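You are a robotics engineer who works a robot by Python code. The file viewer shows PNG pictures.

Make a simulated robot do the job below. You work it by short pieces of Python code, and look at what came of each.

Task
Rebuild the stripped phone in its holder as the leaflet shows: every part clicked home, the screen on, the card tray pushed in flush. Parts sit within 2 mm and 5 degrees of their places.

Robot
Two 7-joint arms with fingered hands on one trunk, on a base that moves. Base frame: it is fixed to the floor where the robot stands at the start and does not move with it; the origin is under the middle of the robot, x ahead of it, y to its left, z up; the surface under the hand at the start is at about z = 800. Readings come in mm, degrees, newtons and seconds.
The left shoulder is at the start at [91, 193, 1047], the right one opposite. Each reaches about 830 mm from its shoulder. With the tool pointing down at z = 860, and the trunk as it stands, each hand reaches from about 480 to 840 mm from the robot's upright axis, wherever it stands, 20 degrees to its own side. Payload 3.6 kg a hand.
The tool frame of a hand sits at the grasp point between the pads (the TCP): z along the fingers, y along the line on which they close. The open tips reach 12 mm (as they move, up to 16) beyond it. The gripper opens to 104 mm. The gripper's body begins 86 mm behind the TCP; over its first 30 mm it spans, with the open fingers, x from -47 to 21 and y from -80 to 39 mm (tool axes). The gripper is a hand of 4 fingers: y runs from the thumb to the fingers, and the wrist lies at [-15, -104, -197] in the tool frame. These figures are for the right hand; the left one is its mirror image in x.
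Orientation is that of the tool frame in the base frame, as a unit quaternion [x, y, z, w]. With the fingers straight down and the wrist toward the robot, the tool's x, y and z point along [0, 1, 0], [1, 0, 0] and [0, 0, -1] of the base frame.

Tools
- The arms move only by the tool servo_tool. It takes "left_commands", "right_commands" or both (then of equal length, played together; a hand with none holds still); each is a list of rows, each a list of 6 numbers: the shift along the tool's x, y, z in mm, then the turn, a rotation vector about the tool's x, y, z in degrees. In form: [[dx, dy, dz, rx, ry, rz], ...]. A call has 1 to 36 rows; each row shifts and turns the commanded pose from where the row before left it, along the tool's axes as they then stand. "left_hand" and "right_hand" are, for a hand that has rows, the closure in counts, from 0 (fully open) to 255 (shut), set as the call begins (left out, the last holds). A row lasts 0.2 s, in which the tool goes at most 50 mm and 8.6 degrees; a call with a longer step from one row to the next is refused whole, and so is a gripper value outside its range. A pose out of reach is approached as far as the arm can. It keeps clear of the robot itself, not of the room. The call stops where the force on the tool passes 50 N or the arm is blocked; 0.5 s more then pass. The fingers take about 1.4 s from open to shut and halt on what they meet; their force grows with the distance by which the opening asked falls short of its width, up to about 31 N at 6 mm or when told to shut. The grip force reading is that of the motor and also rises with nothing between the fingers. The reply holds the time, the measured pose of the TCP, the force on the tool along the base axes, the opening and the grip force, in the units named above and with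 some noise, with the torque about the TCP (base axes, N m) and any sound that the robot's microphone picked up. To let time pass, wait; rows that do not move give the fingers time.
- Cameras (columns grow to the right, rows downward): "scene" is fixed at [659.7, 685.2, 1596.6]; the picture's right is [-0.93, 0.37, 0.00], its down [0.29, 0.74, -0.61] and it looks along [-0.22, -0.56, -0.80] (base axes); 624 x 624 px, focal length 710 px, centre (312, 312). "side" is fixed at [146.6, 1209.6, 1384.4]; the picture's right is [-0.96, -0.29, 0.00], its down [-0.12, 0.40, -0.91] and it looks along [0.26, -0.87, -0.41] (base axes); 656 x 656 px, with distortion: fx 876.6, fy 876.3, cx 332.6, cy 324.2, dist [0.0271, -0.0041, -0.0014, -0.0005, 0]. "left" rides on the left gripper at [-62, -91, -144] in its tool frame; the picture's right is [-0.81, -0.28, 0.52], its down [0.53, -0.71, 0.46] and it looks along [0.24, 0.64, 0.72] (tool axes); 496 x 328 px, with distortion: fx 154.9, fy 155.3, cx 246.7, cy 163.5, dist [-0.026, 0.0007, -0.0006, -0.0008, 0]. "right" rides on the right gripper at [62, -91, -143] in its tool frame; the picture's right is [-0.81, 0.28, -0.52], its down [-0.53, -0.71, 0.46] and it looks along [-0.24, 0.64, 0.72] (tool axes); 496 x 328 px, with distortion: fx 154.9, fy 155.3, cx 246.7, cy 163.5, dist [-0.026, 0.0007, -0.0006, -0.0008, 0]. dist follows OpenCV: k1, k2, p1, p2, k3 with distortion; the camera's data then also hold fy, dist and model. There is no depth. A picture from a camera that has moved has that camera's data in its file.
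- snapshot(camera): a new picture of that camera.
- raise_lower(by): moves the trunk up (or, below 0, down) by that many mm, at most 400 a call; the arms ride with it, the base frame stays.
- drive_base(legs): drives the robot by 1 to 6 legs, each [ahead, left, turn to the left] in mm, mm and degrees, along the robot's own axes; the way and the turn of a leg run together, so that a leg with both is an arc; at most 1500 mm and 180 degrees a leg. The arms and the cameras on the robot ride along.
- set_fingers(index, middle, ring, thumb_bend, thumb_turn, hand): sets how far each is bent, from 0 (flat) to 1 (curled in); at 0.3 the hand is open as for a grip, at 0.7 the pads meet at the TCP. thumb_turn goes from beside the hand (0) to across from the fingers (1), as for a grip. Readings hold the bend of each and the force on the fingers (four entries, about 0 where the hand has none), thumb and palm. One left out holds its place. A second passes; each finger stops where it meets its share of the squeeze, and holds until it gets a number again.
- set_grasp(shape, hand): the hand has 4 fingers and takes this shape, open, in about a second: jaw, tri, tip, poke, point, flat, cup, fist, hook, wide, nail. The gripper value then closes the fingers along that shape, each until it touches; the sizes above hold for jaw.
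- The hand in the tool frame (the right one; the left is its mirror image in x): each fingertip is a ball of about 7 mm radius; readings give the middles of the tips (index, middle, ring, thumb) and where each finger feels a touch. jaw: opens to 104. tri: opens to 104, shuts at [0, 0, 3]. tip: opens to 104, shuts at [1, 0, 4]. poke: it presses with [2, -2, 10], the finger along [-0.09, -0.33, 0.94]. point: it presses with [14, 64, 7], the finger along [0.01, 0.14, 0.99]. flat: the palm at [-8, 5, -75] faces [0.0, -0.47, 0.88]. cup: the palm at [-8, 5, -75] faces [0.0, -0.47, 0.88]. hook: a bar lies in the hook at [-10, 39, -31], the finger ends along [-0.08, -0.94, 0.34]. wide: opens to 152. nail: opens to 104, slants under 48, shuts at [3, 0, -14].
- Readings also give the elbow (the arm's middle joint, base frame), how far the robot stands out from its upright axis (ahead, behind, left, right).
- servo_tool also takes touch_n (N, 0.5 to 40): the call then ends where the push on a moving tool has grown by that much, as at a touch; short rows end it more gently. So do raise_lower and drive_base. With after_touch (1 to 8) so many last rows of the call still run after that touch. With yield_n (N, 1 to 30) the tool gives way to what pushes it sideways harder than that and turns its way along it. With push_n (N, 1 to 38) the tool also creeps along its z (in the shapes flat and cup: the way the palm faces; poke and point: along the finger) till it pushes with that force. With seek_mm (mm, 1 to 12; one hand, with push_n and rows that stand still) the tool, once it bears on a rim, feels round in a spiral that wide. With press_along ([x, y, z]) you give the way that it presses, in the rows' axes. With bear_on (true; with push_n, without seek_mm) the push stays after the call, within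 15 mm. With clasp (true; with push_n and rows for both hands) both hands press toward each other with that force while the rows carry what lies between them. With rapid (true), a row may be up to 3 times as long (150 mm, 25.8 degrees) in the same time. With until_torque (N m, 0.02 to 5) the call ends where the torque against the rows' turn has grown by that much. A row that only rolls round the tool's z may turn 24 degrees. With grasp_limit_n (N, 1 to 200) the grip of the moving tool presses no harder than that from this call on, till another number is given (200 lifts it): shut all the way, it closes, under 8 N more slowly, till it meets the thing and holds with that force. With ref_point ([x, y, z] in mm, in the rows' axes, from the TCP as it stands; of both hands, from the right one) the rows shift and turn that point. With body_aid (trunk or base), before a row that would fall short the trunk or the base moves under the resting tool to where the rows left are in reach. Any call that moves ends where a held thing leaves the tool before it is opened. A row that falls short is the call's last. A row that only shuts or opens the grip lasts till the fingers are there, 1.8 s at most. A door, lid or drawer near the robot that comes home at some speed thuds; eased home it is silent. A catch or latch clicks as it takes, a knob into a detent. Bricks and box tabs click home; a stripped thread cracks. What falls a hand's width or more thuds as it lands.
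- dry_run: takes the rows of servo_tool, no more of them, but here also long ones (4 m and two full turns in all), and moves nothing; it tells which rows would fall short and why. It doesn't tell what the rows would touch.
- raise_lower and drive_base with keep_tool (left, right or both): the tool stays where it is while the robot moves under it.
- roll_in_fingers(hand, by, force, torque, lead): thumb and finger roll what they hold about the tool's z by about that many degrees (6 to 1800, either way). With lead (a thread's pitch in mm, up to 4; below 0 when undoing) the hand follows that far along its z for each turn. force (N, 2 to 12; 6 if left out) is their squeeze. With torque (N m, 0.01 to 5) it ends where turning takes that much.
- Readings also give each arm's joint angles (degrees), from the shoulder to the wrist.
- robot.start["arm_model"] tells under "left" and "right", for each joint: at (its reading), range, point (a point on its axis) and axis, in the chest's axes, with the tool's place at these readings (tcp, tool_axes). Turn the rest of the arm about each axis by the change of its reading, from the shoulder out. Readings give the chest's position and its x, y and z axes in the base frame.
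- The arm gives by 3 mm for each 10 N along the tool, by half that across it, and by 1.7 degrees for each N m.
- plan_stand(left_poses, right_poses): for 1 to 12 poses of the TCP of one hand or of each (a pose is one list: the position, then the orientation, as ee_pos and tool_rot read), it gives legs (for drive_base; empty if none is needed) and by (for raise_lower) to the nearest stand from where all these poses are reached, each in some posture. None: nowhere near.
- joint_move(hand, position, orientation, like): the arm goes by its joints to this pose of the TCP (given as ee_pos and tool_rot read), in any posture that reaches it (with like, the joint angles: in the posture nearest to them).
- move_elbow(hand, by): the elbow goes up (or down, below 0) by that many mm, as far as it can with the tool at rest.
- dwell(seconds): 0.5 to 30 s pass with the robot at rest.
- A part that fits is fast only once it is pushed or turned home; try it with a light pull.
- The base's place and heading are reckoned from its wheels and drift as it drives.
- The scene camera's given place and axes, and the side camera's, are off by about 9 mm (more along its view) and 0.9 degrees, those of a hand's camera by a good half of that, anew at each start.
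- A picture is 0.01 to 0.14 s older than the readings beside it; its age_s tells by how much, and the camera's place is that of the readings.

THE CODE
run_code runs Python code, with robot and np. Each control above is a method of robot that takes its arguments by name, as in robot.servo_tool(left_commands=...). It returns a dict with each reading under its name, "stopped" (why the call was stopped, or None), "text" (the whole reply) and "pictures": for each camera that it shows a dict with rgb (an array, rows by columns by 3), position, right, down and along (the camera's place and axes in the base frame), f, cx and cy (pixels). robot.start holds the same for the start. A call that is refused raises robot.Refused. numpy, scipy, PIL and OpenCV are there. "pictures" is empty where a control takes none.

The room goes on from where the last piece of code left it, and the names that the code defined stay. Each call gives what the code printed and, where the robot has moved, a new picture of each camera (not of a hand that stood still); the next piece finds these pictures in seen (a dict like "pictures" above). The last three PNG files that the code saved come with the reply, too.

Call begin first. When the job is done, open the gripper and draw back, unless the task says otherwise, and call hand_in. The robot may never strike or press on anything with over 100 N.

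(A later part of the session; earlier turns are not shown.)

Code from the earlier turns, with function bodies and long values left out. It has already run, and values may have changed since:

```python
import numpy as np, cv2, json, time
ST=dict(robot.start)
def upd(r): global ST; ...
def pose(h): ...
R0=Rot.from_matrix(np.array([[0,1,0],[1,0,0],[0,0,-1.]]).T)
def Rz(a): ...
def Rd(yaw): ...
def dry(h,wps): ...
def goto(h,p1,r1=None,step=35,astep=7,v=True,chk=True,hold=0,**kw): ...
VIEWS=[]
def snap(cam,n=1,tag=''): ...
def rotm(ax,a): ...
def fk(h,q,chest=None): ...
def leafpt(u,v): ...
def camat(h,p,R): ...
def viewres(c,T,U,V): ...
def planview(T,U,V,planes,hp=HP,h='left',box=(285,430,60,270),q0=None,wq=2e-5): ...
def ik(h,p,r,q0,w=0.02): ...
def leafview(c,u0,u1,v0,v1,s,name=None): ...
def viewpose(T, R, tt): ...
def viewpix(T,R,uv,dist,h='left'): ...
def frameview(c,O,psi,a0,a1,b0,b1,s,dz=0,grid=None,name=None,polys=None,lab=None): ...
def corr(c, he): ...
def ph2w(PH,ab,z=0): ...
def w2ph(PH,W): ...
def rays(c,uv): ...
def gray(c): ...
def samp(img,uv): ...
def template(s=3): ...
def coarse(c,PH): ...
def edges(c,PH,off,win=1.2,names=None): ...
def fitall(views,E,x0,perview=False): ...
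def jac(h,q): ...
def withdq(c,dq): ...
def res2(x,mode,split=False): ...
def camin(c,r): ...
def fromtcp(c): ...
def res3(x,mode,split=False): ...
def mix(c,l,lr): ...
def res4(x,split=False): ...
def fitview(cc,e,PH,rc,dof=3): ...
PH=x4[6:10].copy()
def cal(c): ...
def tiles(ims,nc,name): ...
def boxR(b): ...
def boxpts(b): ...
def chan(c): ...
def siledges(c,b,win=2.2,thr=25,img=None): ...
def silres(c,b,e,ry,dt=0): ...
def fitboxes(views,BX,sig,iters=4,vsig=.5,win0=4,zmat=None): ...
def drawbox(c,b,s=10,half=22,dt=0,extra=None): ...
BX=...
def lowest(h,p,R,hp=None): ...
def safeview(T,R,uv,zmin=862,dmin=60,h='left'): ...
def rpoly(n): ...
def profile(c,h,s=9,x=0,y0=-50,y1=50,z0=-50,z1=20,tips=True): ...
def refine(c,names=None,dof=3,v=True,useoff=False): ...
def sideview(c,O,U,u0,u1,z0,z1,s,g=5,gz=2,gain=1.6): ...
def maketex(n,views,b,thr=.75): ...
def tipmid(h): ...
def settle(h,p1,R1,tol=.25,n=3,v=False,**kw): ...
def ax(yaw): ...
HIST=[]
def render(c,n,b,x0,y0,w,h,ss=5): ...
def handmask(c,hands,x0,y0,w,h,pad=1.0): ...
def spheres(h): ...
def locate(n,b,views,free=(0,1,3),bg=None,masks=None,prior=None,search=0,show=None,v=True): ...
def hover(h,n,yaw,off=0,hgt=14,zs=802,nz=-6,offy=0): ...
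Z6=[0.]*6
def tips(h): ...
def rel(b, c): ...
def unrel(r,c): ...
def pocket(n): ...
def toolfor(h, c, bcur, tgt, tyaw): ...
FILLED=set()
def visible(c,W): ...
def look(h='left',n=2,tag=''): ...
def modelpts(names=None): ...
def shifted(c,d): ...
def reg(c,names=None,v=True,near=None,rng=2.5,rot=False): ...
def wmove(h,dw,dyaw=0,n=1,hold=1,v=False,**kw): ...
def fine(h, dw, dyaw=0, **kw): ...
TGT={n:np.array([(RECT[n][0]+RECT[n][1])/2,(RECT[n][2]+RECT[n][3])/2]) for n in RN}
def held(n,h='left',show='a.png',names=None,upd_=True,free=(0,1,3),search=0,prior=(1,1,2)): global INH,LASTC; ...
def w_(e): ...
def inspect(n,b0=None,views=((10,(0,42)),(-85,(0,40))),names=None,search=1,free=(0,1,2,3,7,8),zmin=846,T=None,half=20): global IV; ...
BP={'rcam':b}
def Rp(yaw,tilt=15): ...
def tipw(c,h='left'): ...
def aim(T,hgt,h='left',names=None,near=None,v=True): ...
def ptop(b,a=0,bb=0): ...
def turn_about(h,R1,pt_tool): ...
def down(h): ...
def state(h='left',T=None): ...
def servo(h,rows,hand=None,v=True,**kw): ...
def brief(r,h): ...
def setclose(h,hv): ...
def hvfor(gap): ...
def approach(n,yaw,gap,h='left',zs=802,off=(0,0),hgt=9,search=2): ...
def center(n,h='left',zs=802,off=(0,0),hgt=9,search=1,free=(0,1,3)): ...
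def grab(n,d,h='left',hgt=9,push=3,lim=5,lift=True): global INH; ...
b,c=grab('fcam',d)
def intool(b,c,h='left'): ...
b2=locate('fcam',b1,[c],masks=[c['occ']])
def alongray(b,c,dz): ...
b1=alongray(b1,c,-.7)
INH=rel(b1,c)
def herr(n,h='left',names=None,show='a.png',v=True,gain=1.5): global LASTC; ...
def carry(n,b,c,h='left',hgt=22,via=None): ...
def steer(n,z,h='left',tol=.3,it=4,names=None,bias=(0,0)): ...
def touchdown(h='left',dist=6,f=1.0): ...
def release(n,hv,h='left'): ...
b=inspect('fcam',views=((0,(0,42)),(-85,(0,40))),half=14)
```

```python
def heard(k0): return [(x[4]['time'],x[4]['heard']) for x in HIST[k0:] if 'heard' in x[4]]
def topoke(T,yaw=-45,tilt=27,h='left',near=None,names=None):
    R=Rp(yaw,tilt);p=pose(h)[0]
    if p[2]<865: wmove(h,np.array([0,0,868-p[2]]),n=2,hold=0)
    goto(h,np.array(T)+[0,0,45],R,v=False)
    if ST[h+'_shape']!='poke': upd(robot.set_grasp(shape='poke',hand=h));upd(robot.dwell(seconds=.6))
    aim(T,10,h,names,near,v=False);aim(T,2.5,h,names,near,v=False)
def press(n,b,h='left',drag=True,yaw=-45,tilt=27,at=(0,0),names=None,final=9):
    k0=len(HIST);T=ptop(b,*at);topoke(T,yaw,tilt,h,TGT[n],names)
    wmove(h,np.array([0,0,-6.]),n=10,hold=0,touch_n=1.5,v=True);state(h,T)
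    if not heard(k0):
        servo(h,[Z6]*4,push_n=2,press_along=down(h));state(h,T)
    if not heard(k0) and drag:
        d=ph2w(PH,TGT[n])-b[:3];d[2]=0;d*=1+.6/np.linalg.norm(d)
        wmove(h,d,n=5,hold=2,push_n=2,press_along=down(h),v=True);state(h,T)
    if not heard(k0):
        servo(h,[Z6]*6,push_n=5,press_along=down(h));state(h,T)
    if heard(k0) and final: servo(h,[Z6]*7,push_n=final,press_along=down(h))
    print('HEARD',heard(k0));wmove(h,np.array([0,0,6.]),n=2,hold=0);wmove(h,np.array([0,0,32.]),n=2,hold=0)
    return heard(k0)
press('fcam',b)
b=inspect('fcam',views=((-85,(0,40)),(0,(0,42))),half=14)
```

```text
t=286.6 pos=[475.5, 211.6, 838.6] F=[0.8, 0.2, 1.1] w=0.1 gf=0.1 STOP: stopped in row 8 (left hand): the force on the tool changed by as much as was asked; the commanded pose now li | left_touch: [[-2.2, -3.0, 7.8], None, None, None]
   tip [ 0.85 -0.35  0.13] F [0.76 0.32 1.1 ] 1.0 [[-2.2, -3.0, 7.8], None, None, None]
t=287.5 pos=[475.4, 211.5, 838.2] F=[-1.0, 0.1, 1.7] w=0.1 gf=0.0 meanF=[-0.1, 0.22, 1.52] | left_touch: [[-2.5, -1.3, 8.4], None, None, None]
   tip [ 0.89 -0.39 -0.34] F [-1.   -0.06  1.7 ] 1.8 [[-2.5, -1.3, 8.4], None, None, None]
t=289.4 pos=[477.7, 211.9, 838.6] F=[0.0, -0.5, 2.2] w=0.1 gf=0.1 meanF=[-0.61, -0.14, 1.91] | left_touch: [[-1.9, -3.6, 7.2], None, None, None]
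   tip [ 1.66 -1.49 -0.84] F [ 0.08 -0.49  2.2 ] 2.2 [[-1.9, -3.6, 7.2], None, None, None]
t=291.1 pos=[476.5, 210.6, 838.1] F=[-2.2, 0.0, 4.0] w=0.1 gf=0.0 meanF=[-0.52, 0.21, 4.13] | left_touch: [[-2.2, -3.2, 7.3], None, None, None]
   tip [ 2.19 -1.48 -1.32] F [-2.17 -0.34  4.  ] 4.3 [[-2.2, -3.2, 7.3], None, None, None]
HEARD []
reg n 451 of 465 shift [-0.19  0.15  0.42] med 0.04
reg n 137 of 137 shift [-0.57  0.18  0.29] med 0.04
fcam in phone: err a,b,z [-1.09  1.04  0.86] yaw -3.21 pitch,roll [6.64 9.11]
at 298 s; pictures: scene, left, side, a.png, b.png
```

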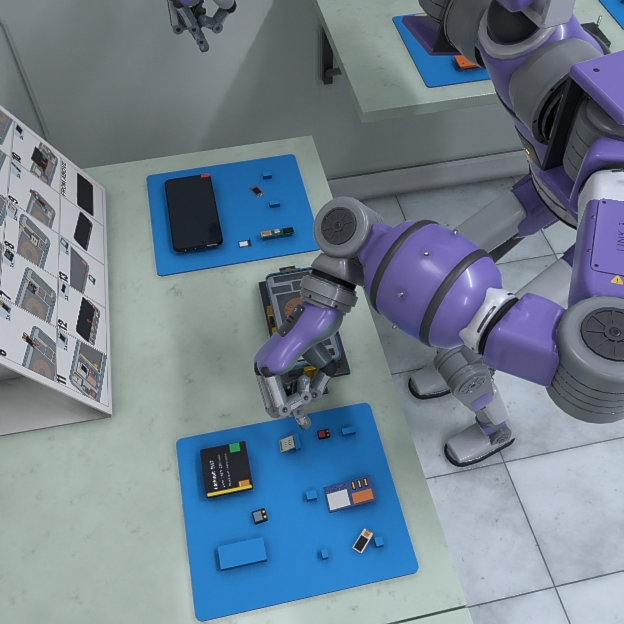

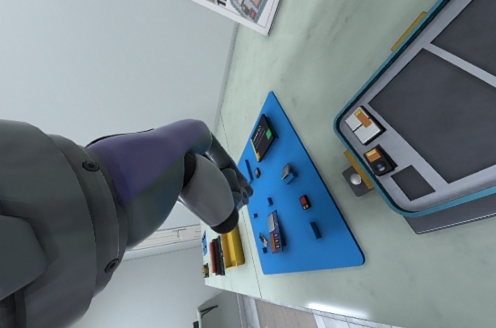

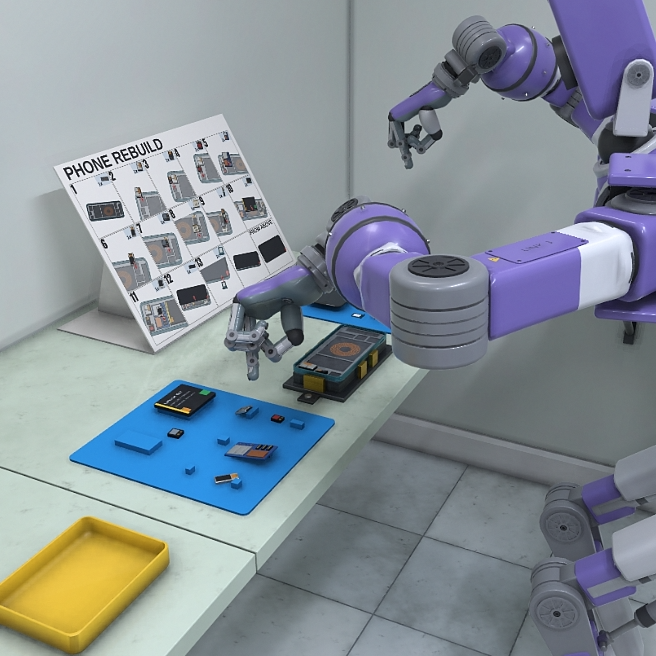

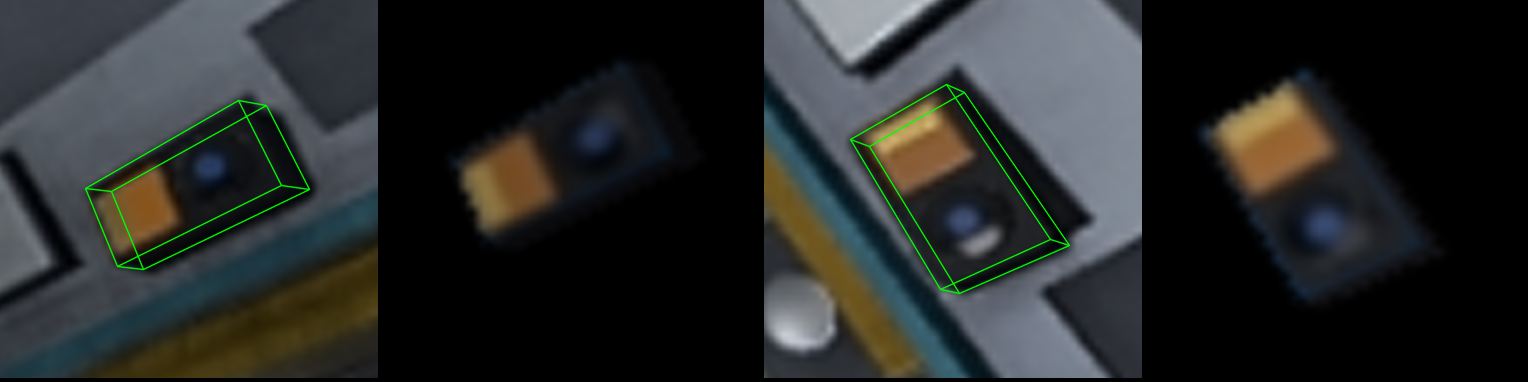

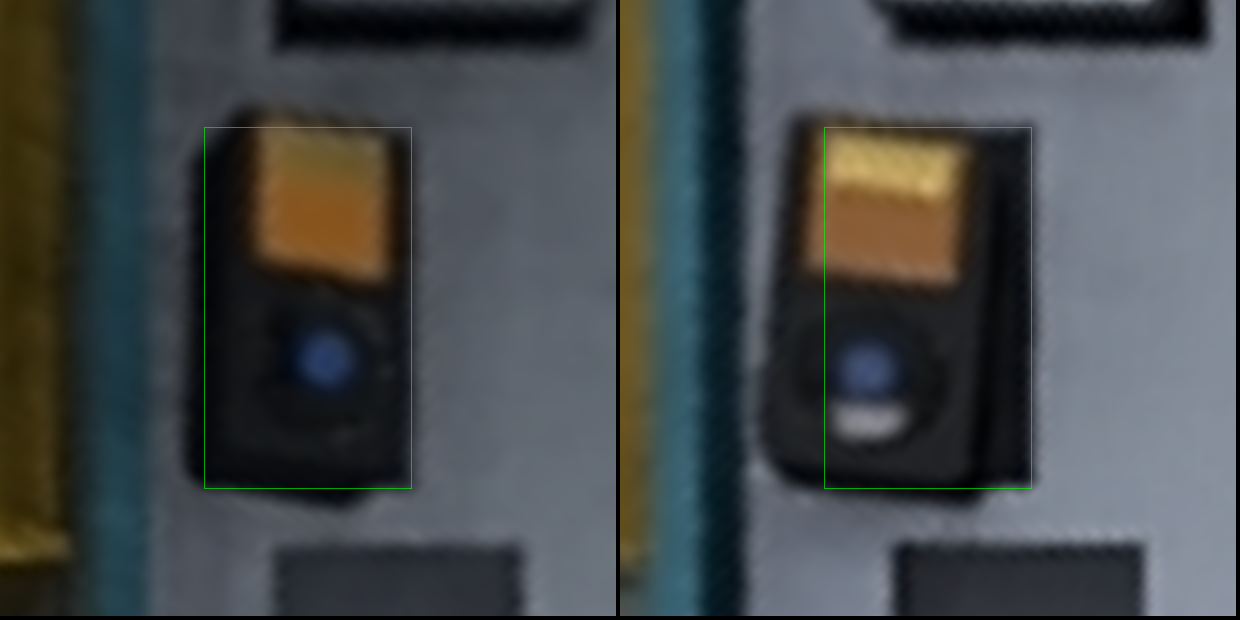

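```python
def slide(n,b,h='left',yaw=-45,tilt=27,at=(0,0),names=None,final=9,stroke=5,f=1.5,dirv=None):
    k0=len(HIST);d=ph2w(PH,TGT[n])-b[:3] if dirv is None else w_(dirv);d[2]=0;d/=np.linalg.norm(d)
    T=ptop(b,*at)-d*1.5;topoke(T,yaw,tilt,h,TGT[n],names)
    wmove(h,np.array([0,0,-6.]),n=10,hold=0,touch_n=1.5,v=True);cs=[state(h,T)]
    for i in range(int(stroke/1.25)):
        if heard(k0): break
        wmove(h,d*1.25,n=2,hold=2,push_n=f,press_along=down(h),v=True);cs.append(state(h,T))
    if not heard(k0):
        servo(h,[Z6]*6,push_n=5,press_along=down(h));cs.append(state(h,T))
    if heard(k0) and final: servo(h,[Z6]*7,push_n=final,press_along=down(h))
    print('HEARD',heard(k0));wmove(h,np.array([0,0,6.]),n=2,hold=0);wmove(h,np.array([0,0,32.]),n=2,hold=0)
    for c in cs: c['rgb']=np.clip(c['rgbf']*1.7,0,255).astype(np.uint8)
    tiles([drawbox(c,b,10,18) for c in cs],4,'c.png')
    return heard(k0)
slide('fcam',b)
b=inspect('fcam',views=((-85,(0,40)),(0,(0,42))),half=14)
```

```text
t=305.2 pos=[474.1, 213.0, 838.7] F=[-0.6, -1.0, 1.2] w=0.1 gf=0.1 STOP: stopped in row 10 (left hand): the force on the tool changed by as much as was asked; the commanded pose now l | left_touch: [[-1.4, -2.6, 7.6], None, None, None]
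   tip [-0.64 -0.56 -0.66] F [-0.44 -1.08  1.2 ] 1.0 [[-1.4, -2.6, 7.6], None, None, None]
t=306.3 pos=[475.2, 211.5, 839.2] F=[-0.3, 0.5, 2.2] w=0.1 gf=0.1 meanF=[0.02, 0.18, 1.66] | left_touch: [[-1.0, -4.1, 6.9], None, None, None]
   tip [-0.98 -0.74 -1.89] F [-0.37  0.45  2.2 ] 1.2 [[-1.0, -4.1, 6.9], None, None, None]
t=307.6 pos=[477.2, 209.9, 837.6] F=[0.6, -0.1, 0.3] w=0.1 gf=0.1 meanF=[-0.41, -0.34, 0.8] | left_touch: [[-0.7, -0.6, 9.5], None, None, None]
   tip [ 5.03 -3.75 -1.83] F [ 0.61 -0.    0.3 ] 0.6 [[-0.7, -0.6, 9.5], None, None, None]
t=309.0 pos=[477.9, 210.1, 838.6] F=[-0.3, 0.5, 1.7] w=0.1 gf=0.1 meanF=[0.27, -0.24, 1.53] | left_touch: [[-0.7, -4.2, 7.7], None, None, None]
   tip [ 2.46 -3.07 -1.82] F [-0.37  0.45  1.7 ] 1.2 [[-0.7, -4.2, 7.7], None, None, None]
t=310.4 pos=[477.2, 208.2, 838.7] F=[1.5, -0.3, 3.7] w=0.1 gf=0.0 meanF=[0.74, -0.96, 2.48] | left_touch: [[0.8, -5.1, 6.8], None, None, None]
   tip [-0.78 -2.34 -1.17] F [ 1.53 -0.06  3.7 ] 3.1 [[0.8, -5.1, 6.8], None, None, None]
t=312.1 pos=[477.2, 208.1, 838.2] F=[-0.2, 0.0, 6.8] w=0.1 gf=0.1 meanF=[0.09, -0.54, 4.43] | left_touch: [[2.5, -4.4, 7.7], None, None, None]
   tip [-0.32 -3.91 -1.5 ] F [-0.2  -0.03  6.8 ] 6.5 [[2.5, -4.4, 7.7], None, None, None]
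HEARD []
reg n 455 of 465 shift [ 0.19 -0.87  0.75] med 0.03
reg n 139 of 140 shift [ 0.07 -0.43  0.99] med 0.04
fcam in phone: err a,b,z [-0.42  2.34  0.37] yaw -0.61 pitch,roll [ 3.02 11.16]
at 319 s; pictures: scene, side, c.png, a.png, b.png
```

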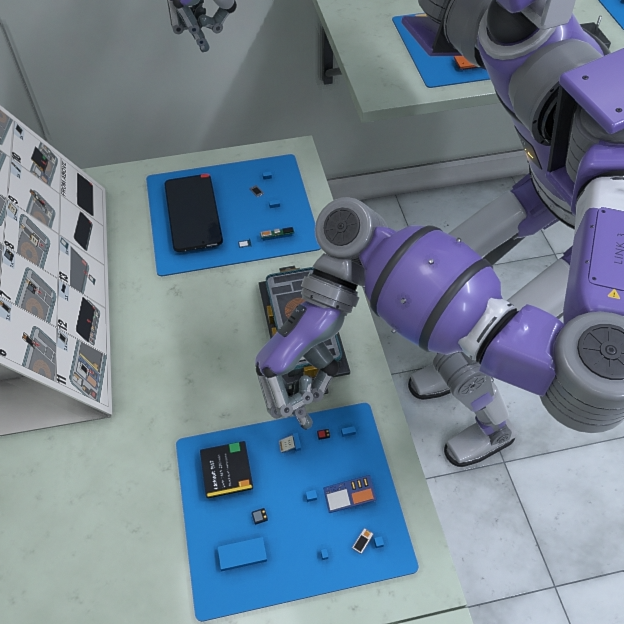

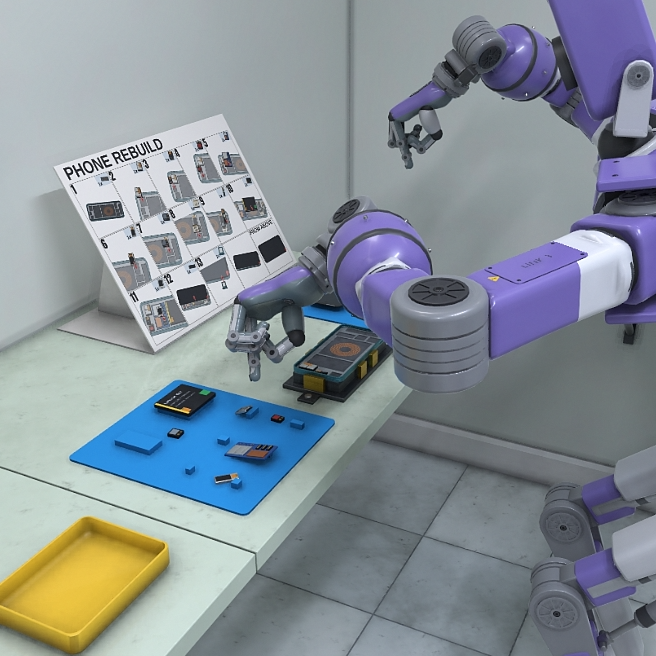

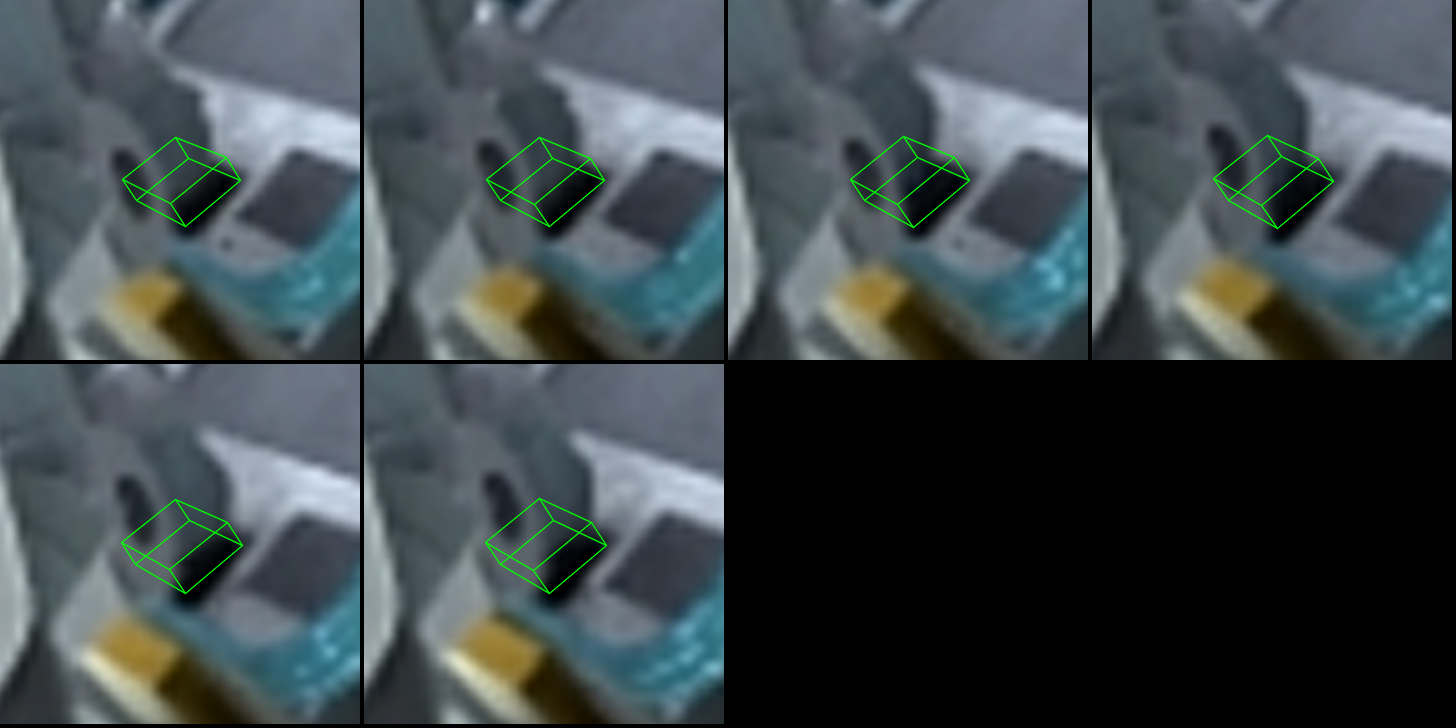

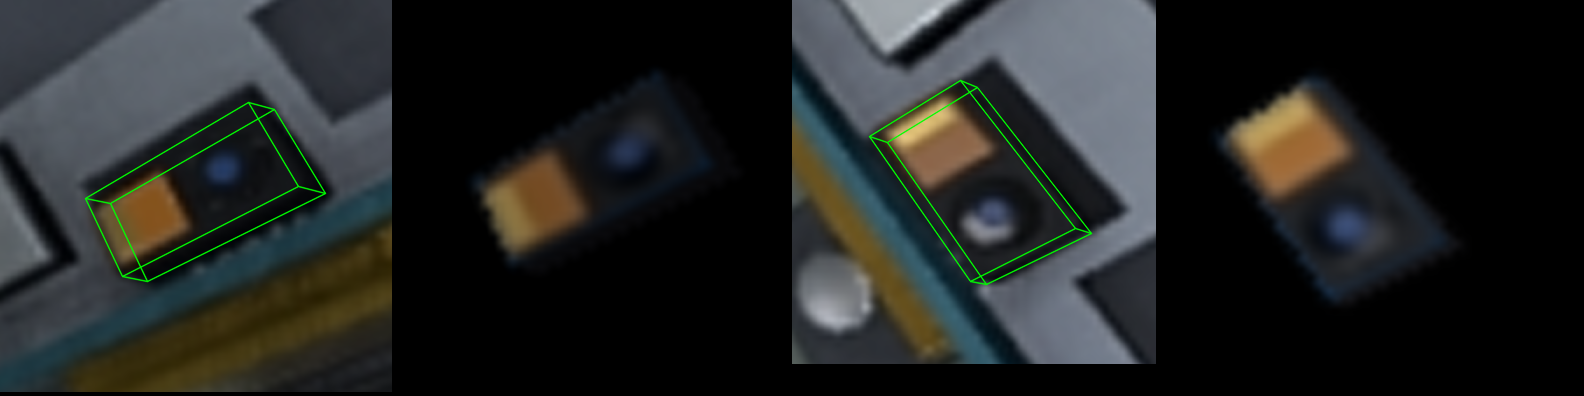

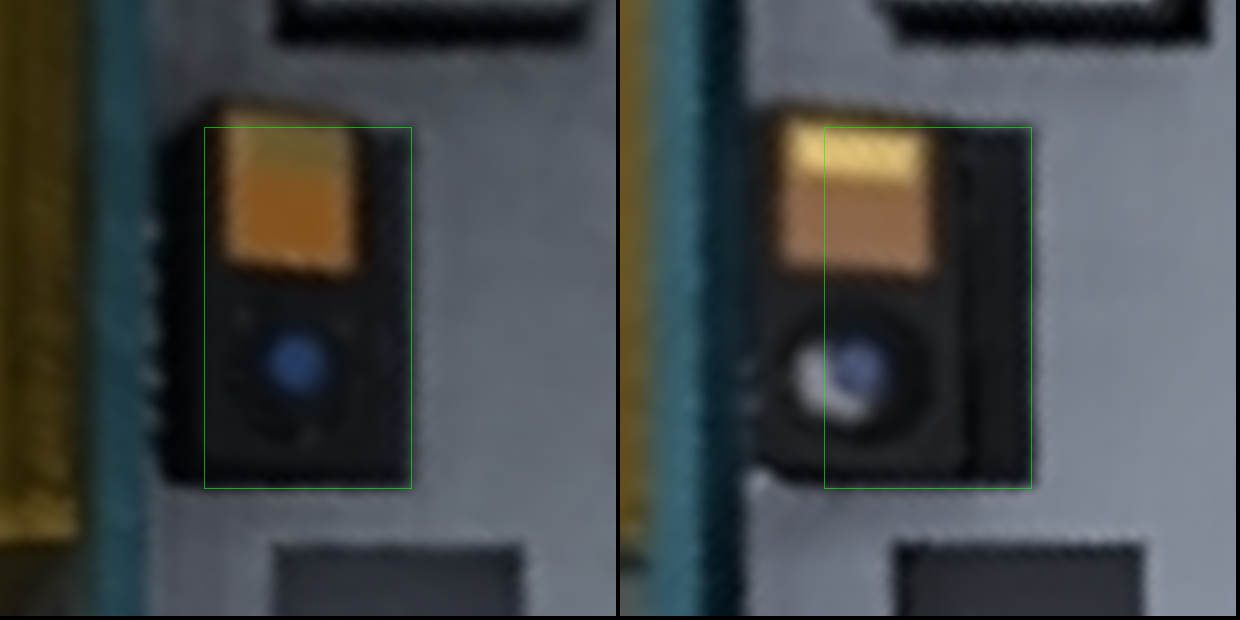

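```python
BP['fcam']=b
T=ph2w(PH,[-4,90],14)
for h in['left','right']:
    for tl in(-10,-20):
        R=Rp(81,tl);print(h,tl,dry(h,[(T+[0,0,50],R),(T,R)])['text'][:200])
        q,e=ik(h,T,R,np.array(ST[h+'_joint angles']));print(q,e)
```

```text
left -10 every row is in reach
left fingertips at the last pose, as now bent (base frame): [[480.0, 216.0, 837.0], [470.0, 223.0, 886.0], [454.0, 224.0, 895.0], [485.0, 221.0, 880.0]]
[ 123.16   48.87  -86.64  116.94   74.53 -115.    145.41] 0.02279226821083008
left -20 every row is in reach
left fingertips at the last pose, as now bent (base frame): [[480.0, 216.0, 837.0], [471.0, 231.0, 885.0], [456.0, 234.0, 893.0], [486.0, 228.0, 879.0]]
[ 110.39   52.55  -69.19  116.     74.25 -115.    138.71] 0.01707992006196938
right -10 right hand would fall short: row 2, 3 (row 2: the arm would meet the other arm; short by 77.0 mm and 13.0 degrees; the last pose is in reach with the trunk moved by 50.0 mm; with body_aid the robot lo
[119.98  -6.75 -82.12  72.43  83.55 -69.47  -2.78] 0.02762517797900051
right -20 right hand would fall short: row 2, 3 (row 2: the arm would meet the other arm; short by 80.0 mm and 13.0 degrees; the last pose is in reach with the trunk moved by -200.0 mm; with body_aid the robot 
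[122.26 -14.98 -82.64  60.21  85.18 -78.66  -6.41] 0.03856356382294363
at 319 s; pictures: scene, side
```

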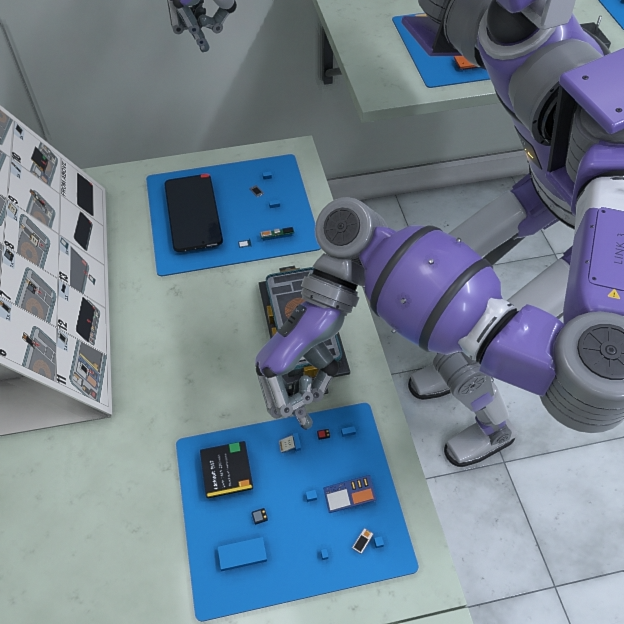

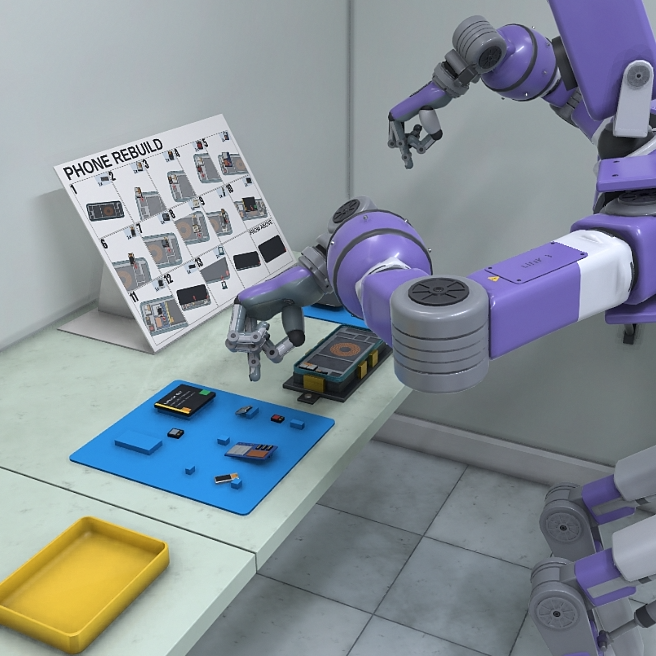

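```python
def claw(n,b,start,dirab,steps,yaw,tilt=-15,h='left',f=1.2,names=None,stp=1.2,flim=3.5,ztop=4):
    k0=len(HIST);d=w_(dirab);d/=np.linalg.norm(d)
    T=ph2w(PH,start,ztop+2.2)   # ball centre stands 7 above this
    if pose(h)[0][2]<865: wmove(h,np.array([0,0,875-pose(h)[0][2]]),n=2,hold=0)
    if abs(yaw)>60: goto(h,T+[0,0,50],Rd(yaw/2),v=False)
    topoke(T,yaw,tilt,h,TGT[n],names);cs=[state(h,T)]
    wmove(h,np.array([0,0,-5.4]),n=9,hold=0,touch_n=1.2,v=True);cs.append(state(h,T))
    for i in range(steps):
        if heard(k0): break
        r=wmove(h,d*stp,n=2,hold=2,push_n=f,press_along=down(h),v=True);cs.append(state(h,T))
        if -np.array(r[h+'_wrist_force'])@d>flim: print('side force');break
    for c in cs: c['rgb']=np.clip(c['rgbf']*1.7,0,255).astype(np.uint8)
    tiles([drawbox(c,b,10,18) for c in cs],4,'c.png');print('HEARD',heard(k0))
    return heard(k0)
claw('fcam',b,[-4.4,89],[0,-1],4,81)
```

```text
tip [0.12 0.12 2.06] F [0.32 0.56 0.1 ] 0.0 None
t=327.9 pos=[474.1, 217.5, 841.8] F=[0.3, -1.7, 1.0] w=0.1 gf=0.0 STOP: stopped in row 9 (left hand): the force on the tool changed by as much as was asked; the commanded pose now li | left_touch: [[-5.3, 3.2, 9.6], None, None, None]
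   tip [ 0.11 -0.64 -1.46] F [ 0.56 -1.63  1.  ] 1.1 [[-5.3, 3.2, 9.6], None, None, None]
t=329.2 pos=[474.9, 217.9, 842.3] F=[-0.4, -1.1, 1.0] w=0.1 gf=0.0 meanF=[-0.02, -1.16, 2.03] | left_touch: [[-6.2, 4.3, 9.8], None, None, None]
   tip [ 0.71  0.15 -1.59] F [-0.22 -1.15  1.  ] 2.2 [[-6.2, 4.3, 9.8], None, None, None]
t=330.1 pos=[474.5, 215.7, 841.4] F=[0.3, -1.8, 0.6] w=0.1 gf=0.0 meanF=[-0.05, -0.84, 1.51] | left_touch: [[-4.6, 5.0, 9.9], None, None, None]
   tip [ 0.56 -1.55 -1.45] F [ 0.58 -1.73  0.6 ] 1.5 [[-4.6, 5.0, 9.9], None, None, None]
t=331.2 pos=[474.4, 215.4, 842.1] F=[0.6, 0.1, 2.9] w=0.1 gf=0.1 meanF=[0.24, 0.11, 1.13] | left_touch: [[-2.0, 4.1, 10.2], None, None, None]
   tip [ 0.3  -2.14 -2.18] F [0.58 0.19 2.9 ] 1.9 [[-2.0, 4.1, 10.2], None, None, None]
t=332.3 pos=[474.0, 214.0, 841.8] F=[0.2, 0.1, 1.1] w=0.1 gf=0.1 meanF=[0.41, 0.55, 1.56] | left_touch: [[-1.4, 4.6, 10.4], None, None, None]
   tip [-1.38 -1.69 -1.15] F [0.18 0.13 1.1 ] 1.6 [[-1.4, 4.6, 10.4], None, None, None]
HEARD []
at 332 s; pictures: scene, left, side, c.png
```

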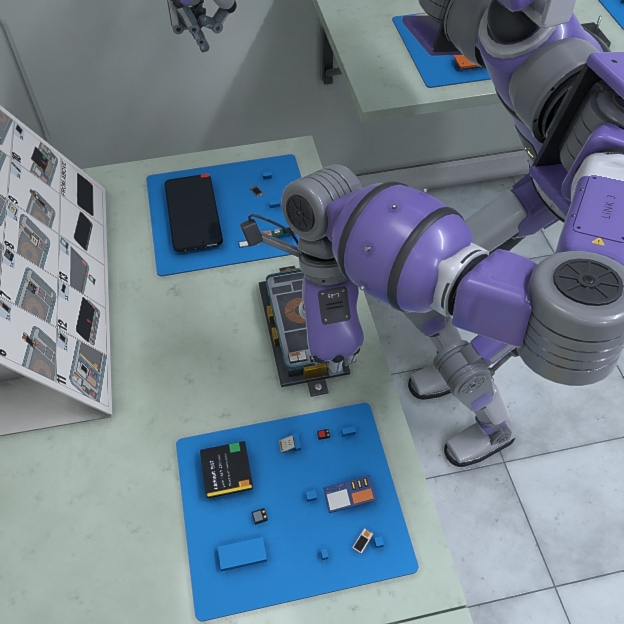

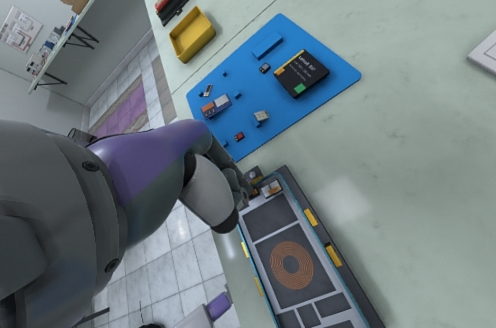

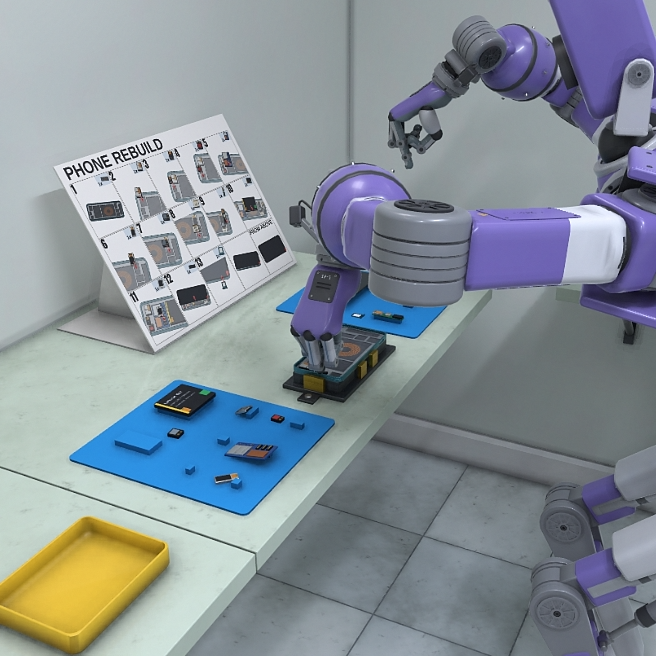

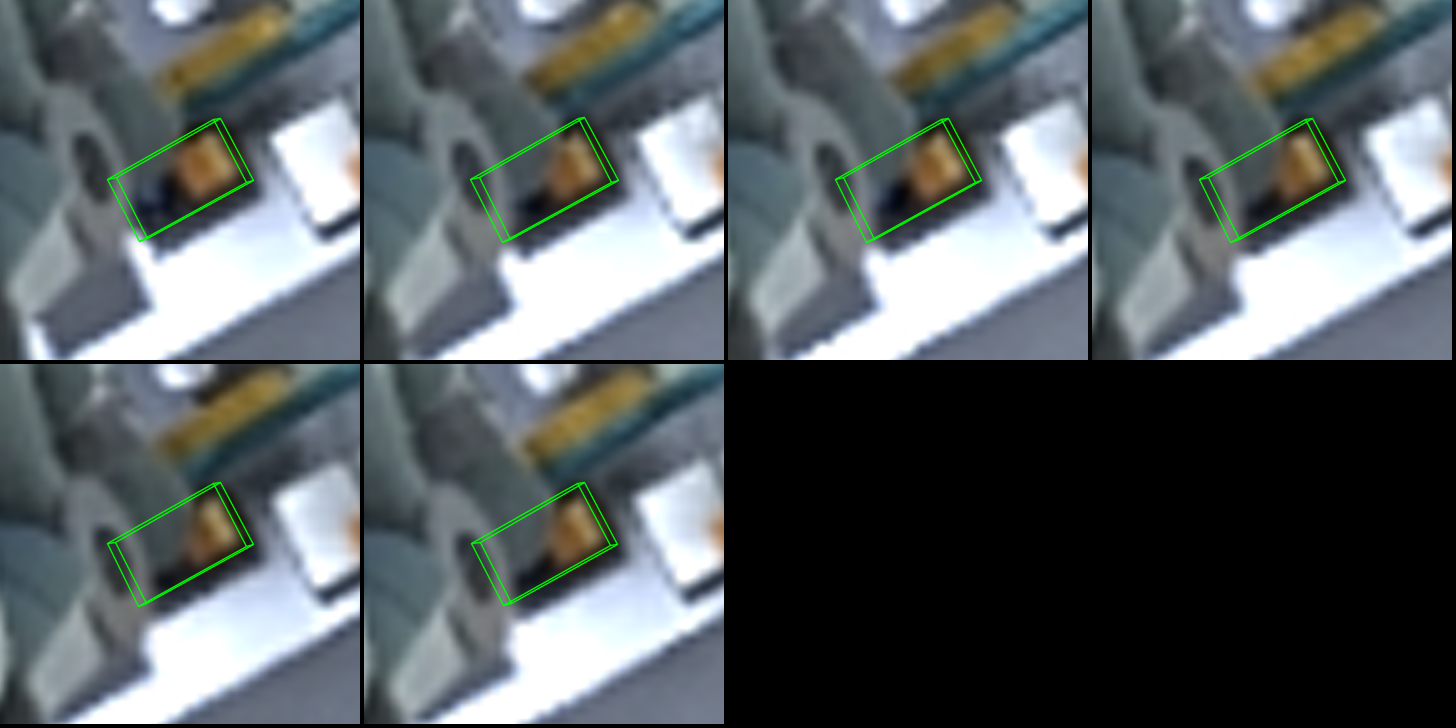

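```python
def more(b,dirab,steps,T,h='left',f=1.2,stp=1.2,flim=3):
    k0=len(HIST);d=w_(dirab);d/=np.linalg.norm(d);cs=[]
    for i in range(steps):
        r=wmove(h,d*stp,n=2,hold=2,push_n=f,press_along=down(h),v=True);cs.append(state(h,T))
        if heard(k0): break
        if -np.array(r[h+'_wrist_force'])@d>flim: print('side force');break
    for c in cs: c['rgb']=np.clip(c['rgbf']*1.3,0,255).astype(np.uint8)
    tiles([drawbox(c,b,10,18) for c in cs],4,'c.png');print('HEARD',heard(k0))
more(b,[0,-1],4,ph2w(PH,[-4.4,89],6.2))
```

```text
t=333.3 pos=[474.3, 212.0, 841.6] F=[1.0, 0.7, 0.6] w=0.1 gf=0.0 meanF=[-0.17, 0.25, 0.43]
   tip [-1.1  -5.14 -1.25] F [0.88 0.85 0.6 ] 0.3 None
t=334.3 pos=[474.6, 212.1, 841.2] F=[0.0, 0.9, 3.2] w=0.1 gf=0.1 meanF=[0.54, 0.67, 2.11] | left_touch: [[-5.6, 2.7, 10.7], None, None, None] | heard: snap
   tip [-1.22 -5.78 -1.67] F [-0.14  0.89  3.2 ] 3.2 [[-5.6, 2.7, 10.7], None, None, None]
HEARD [(334.3, 'snap')]
at 334 s; pictures: scene, side, c.png
```

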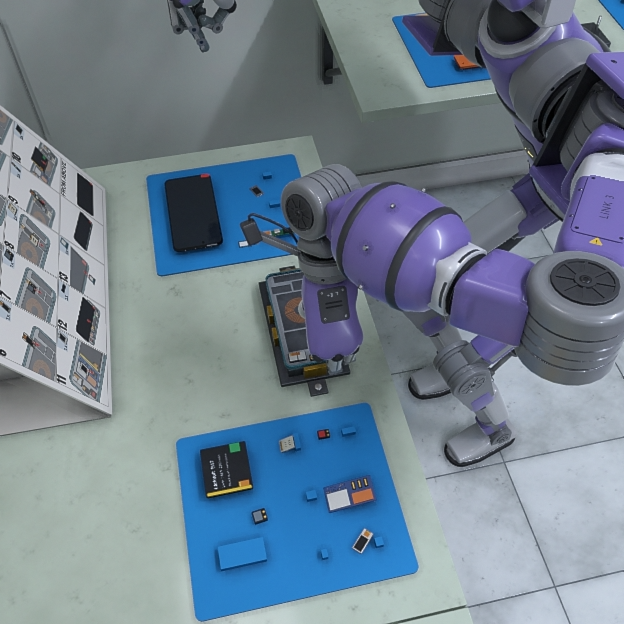

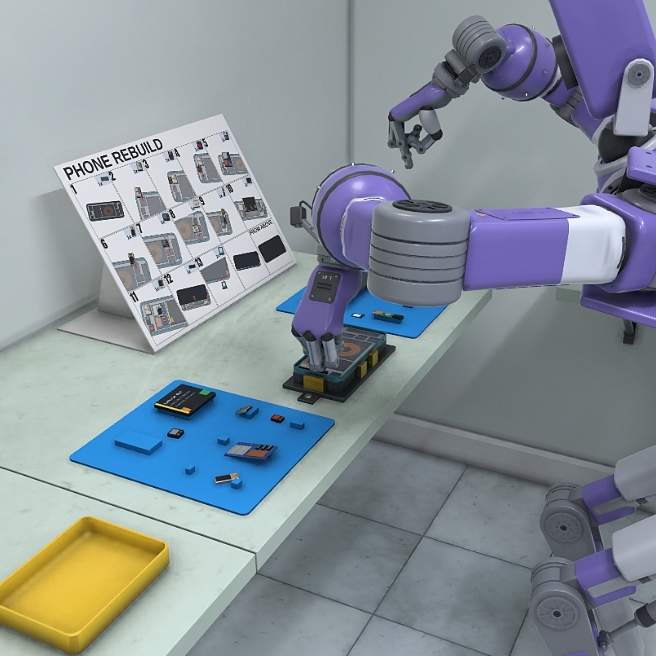

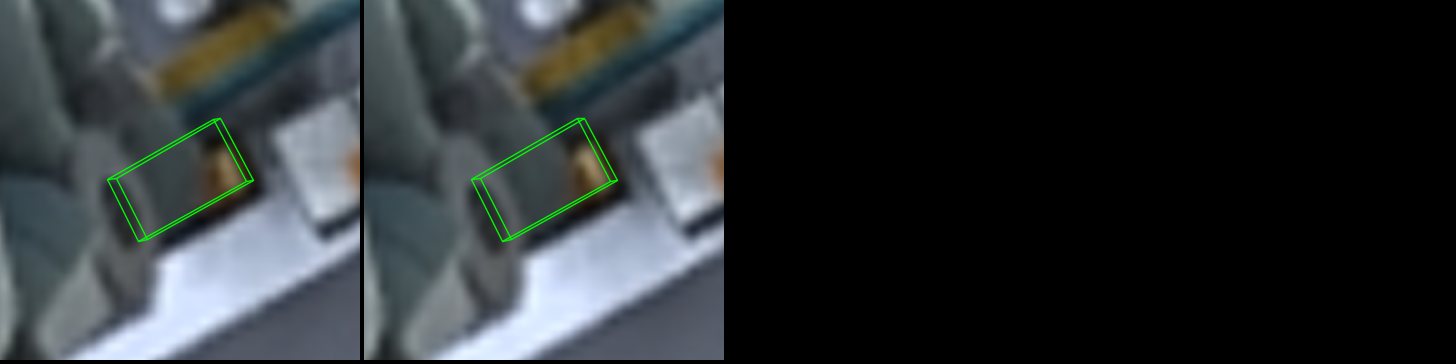

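```python
k0=len(HIST)
wmove('left',np.array([0,0,5.]),n=2)
aim(ph2w(PH,TGT['fcam']+[0,-2.5],3+2),2.5,near=TGT['fcam'],v=False)
wmove('left',np.array([0,0,-5.4]),n=9,hold=0,touch_n=1.5,v=True);state()
servo('left',[Z6]*8,push_n=8,press_along=down('left'));state()
wmove('left',np.array([0,0,6.]),n=2,hold=0);wmove('left',np.array([0,0,32.]),n=2,hold=0);print(heard(k0))
b=inspect('fcam',views=((0,(0,42)),(-85,(0,40))),half=14)
```

```text
t=337.9 pos=[472.2, 207.7, 840.0] F=[-0.2, 0.4, 1.6] w=0.1 gf=0.0 STOP: stopped in row 9 (left hand): the force on the tool changed by as much as was asked; the commanded pose now li | left_touch: [[-5.1, 2.2, 11.3], None, None, None]
   tip [-6.17 78.62  3.97] F [-0.26  0.36  1.6 ] 1.0 [[-5.1, 2.2, 11.3], None, None, None]
t=340.0 pos=[472.2, 208.0, 839.3] F=[-0.1, 2.7, 6.4] w=0.1 gf=0.0 meanF=[-0.28, 1.45, 6.91] | left_touch: [[-4.0, 0.4, 9.0], None, None, None]
   tip [-5.17 78.48  5.09] F [-0.52  2.65  6.4 ] 6.6 [[-4.0, 0.4, 9.0], None, None, None]
[]
reg n 136 of 136 shift [-0.34 -0.59  0.68] med 0.04
reg n 457 of 465 shift [-0.05 -0.24  0.69] med 0.03
fcam in phone: err a,b,z [-0.02 -0.22 -0.86] yaw -0.8 pitch,roll [ 0.05 -0.58]
at 348 s; pictures: scene, left, side, a.png, b.png
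```

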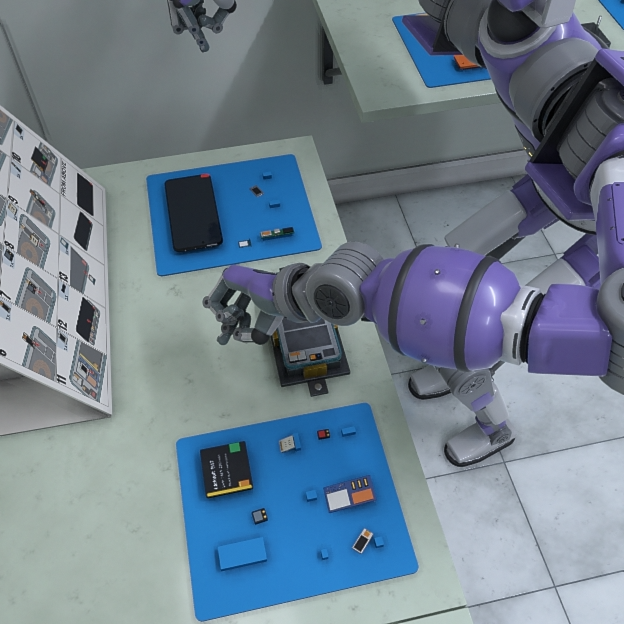

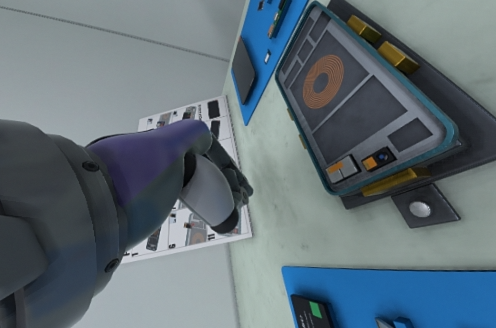

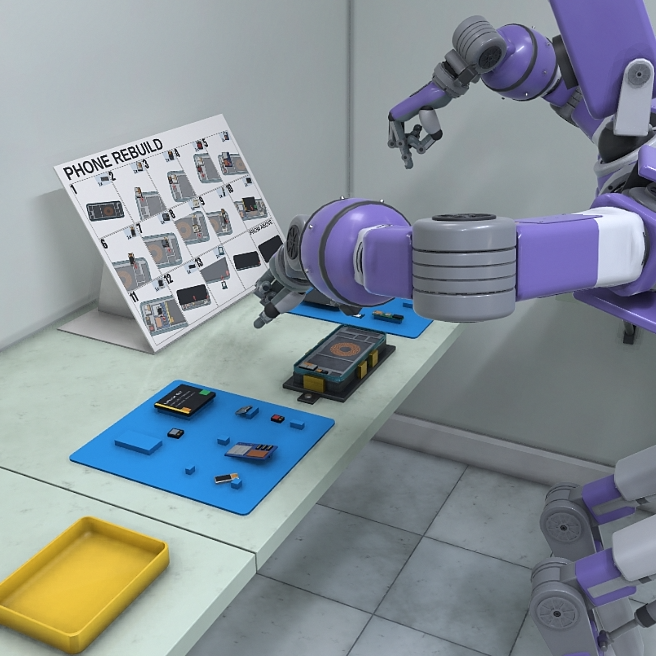

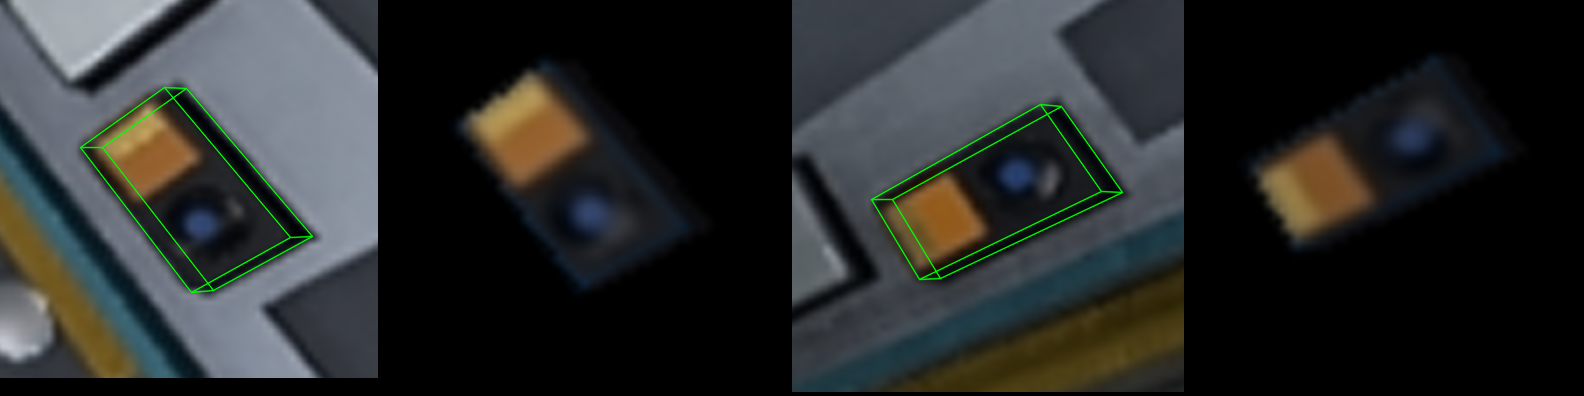

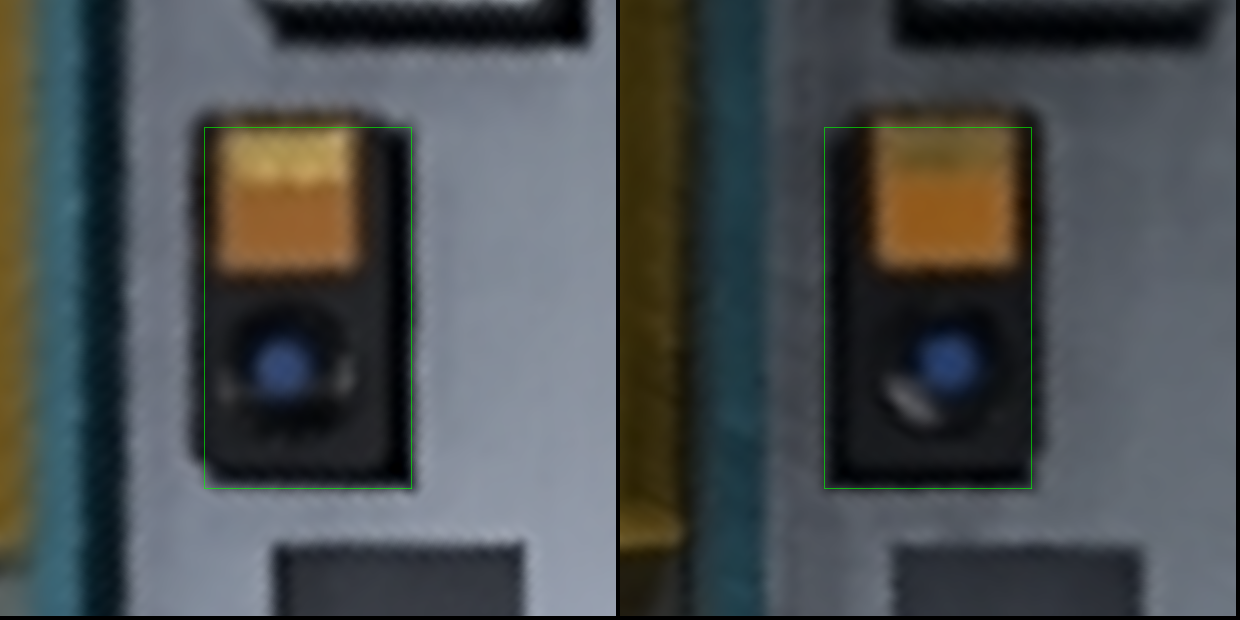

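```python
BP['fcam']=b
def grab(n,d,h='left',hgt=9,push=3,lim=5,lift=True,dz=-.7):
    global INH
    wmove(h,np.array([d[0],d[1],d[2]-(hgt-5)]),n=2)
    wmove(h,np.array([0,0,-3.]),n=2,hold=0)
    r=servo(h,[Z6]*7,push_n=push);print(tips(h))
    c=look(h,2);b=locate(n,BX[n],[c],bg=True,masks=[c['occ']],search=1);print('part in tool',intool(b,c,h))
    r=servo(h,[Z6]*6,hand=255,push_n=push,grasp_limit_n=lim);print(tips(h))
    c=look(h,3);b=locate(n,b,[c],bg=True,masks=[c['occ']],search=2);INH=rel(b,c);print('part in tool',intool(b,c,h))
    if lift:
        wmove(h,np.array([0,0,28.]),n=4,v=True);print(tips(h))
        b,c=inhand(n,h,dz)
    return b,c
def inhand(n,h='left',dz=0,search=0,free=(0,1,3),show='a.png'):
    global INH
    c=look(h,3);b0=alongray(unrel(INH,c),c,dz);b=locate(n,b0,[c],bg=True,masks=[c['occ']],show=show,search=search,free=free);INH=rel(b,c)
    print('in hand',intool(b,c,h),'yaw rel',round(((b[3]-(pose(h)[1]*R0.inv()).as_euler('ZYX',degrees=True)[0])+180)%360-180,1),'tips mid',tipmid(h))
    return b,c
goto('left',[520,280,890],Rd(0),v=False)
goto('left',[505,305,880],Rd(79),v=False)
b,d=approach('ear',BX['ear'][3]-90,19.5)
```

```text
ear -> [503.5  306.28 801.88 171.54] [0. 0.] rms [5.6]
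moved since survey [-1.75  0.74] 2.4 hand off by [-1.64  0.95 -2.14] idx [ -3.5  13.8 -12.7] th [ -3.4 -13.8 -15.3] ff [0.0, 0.0, 0.1, 0.1, 0.0, 0.1]
at 360 s; pictures: scene, left, side, a.png
```

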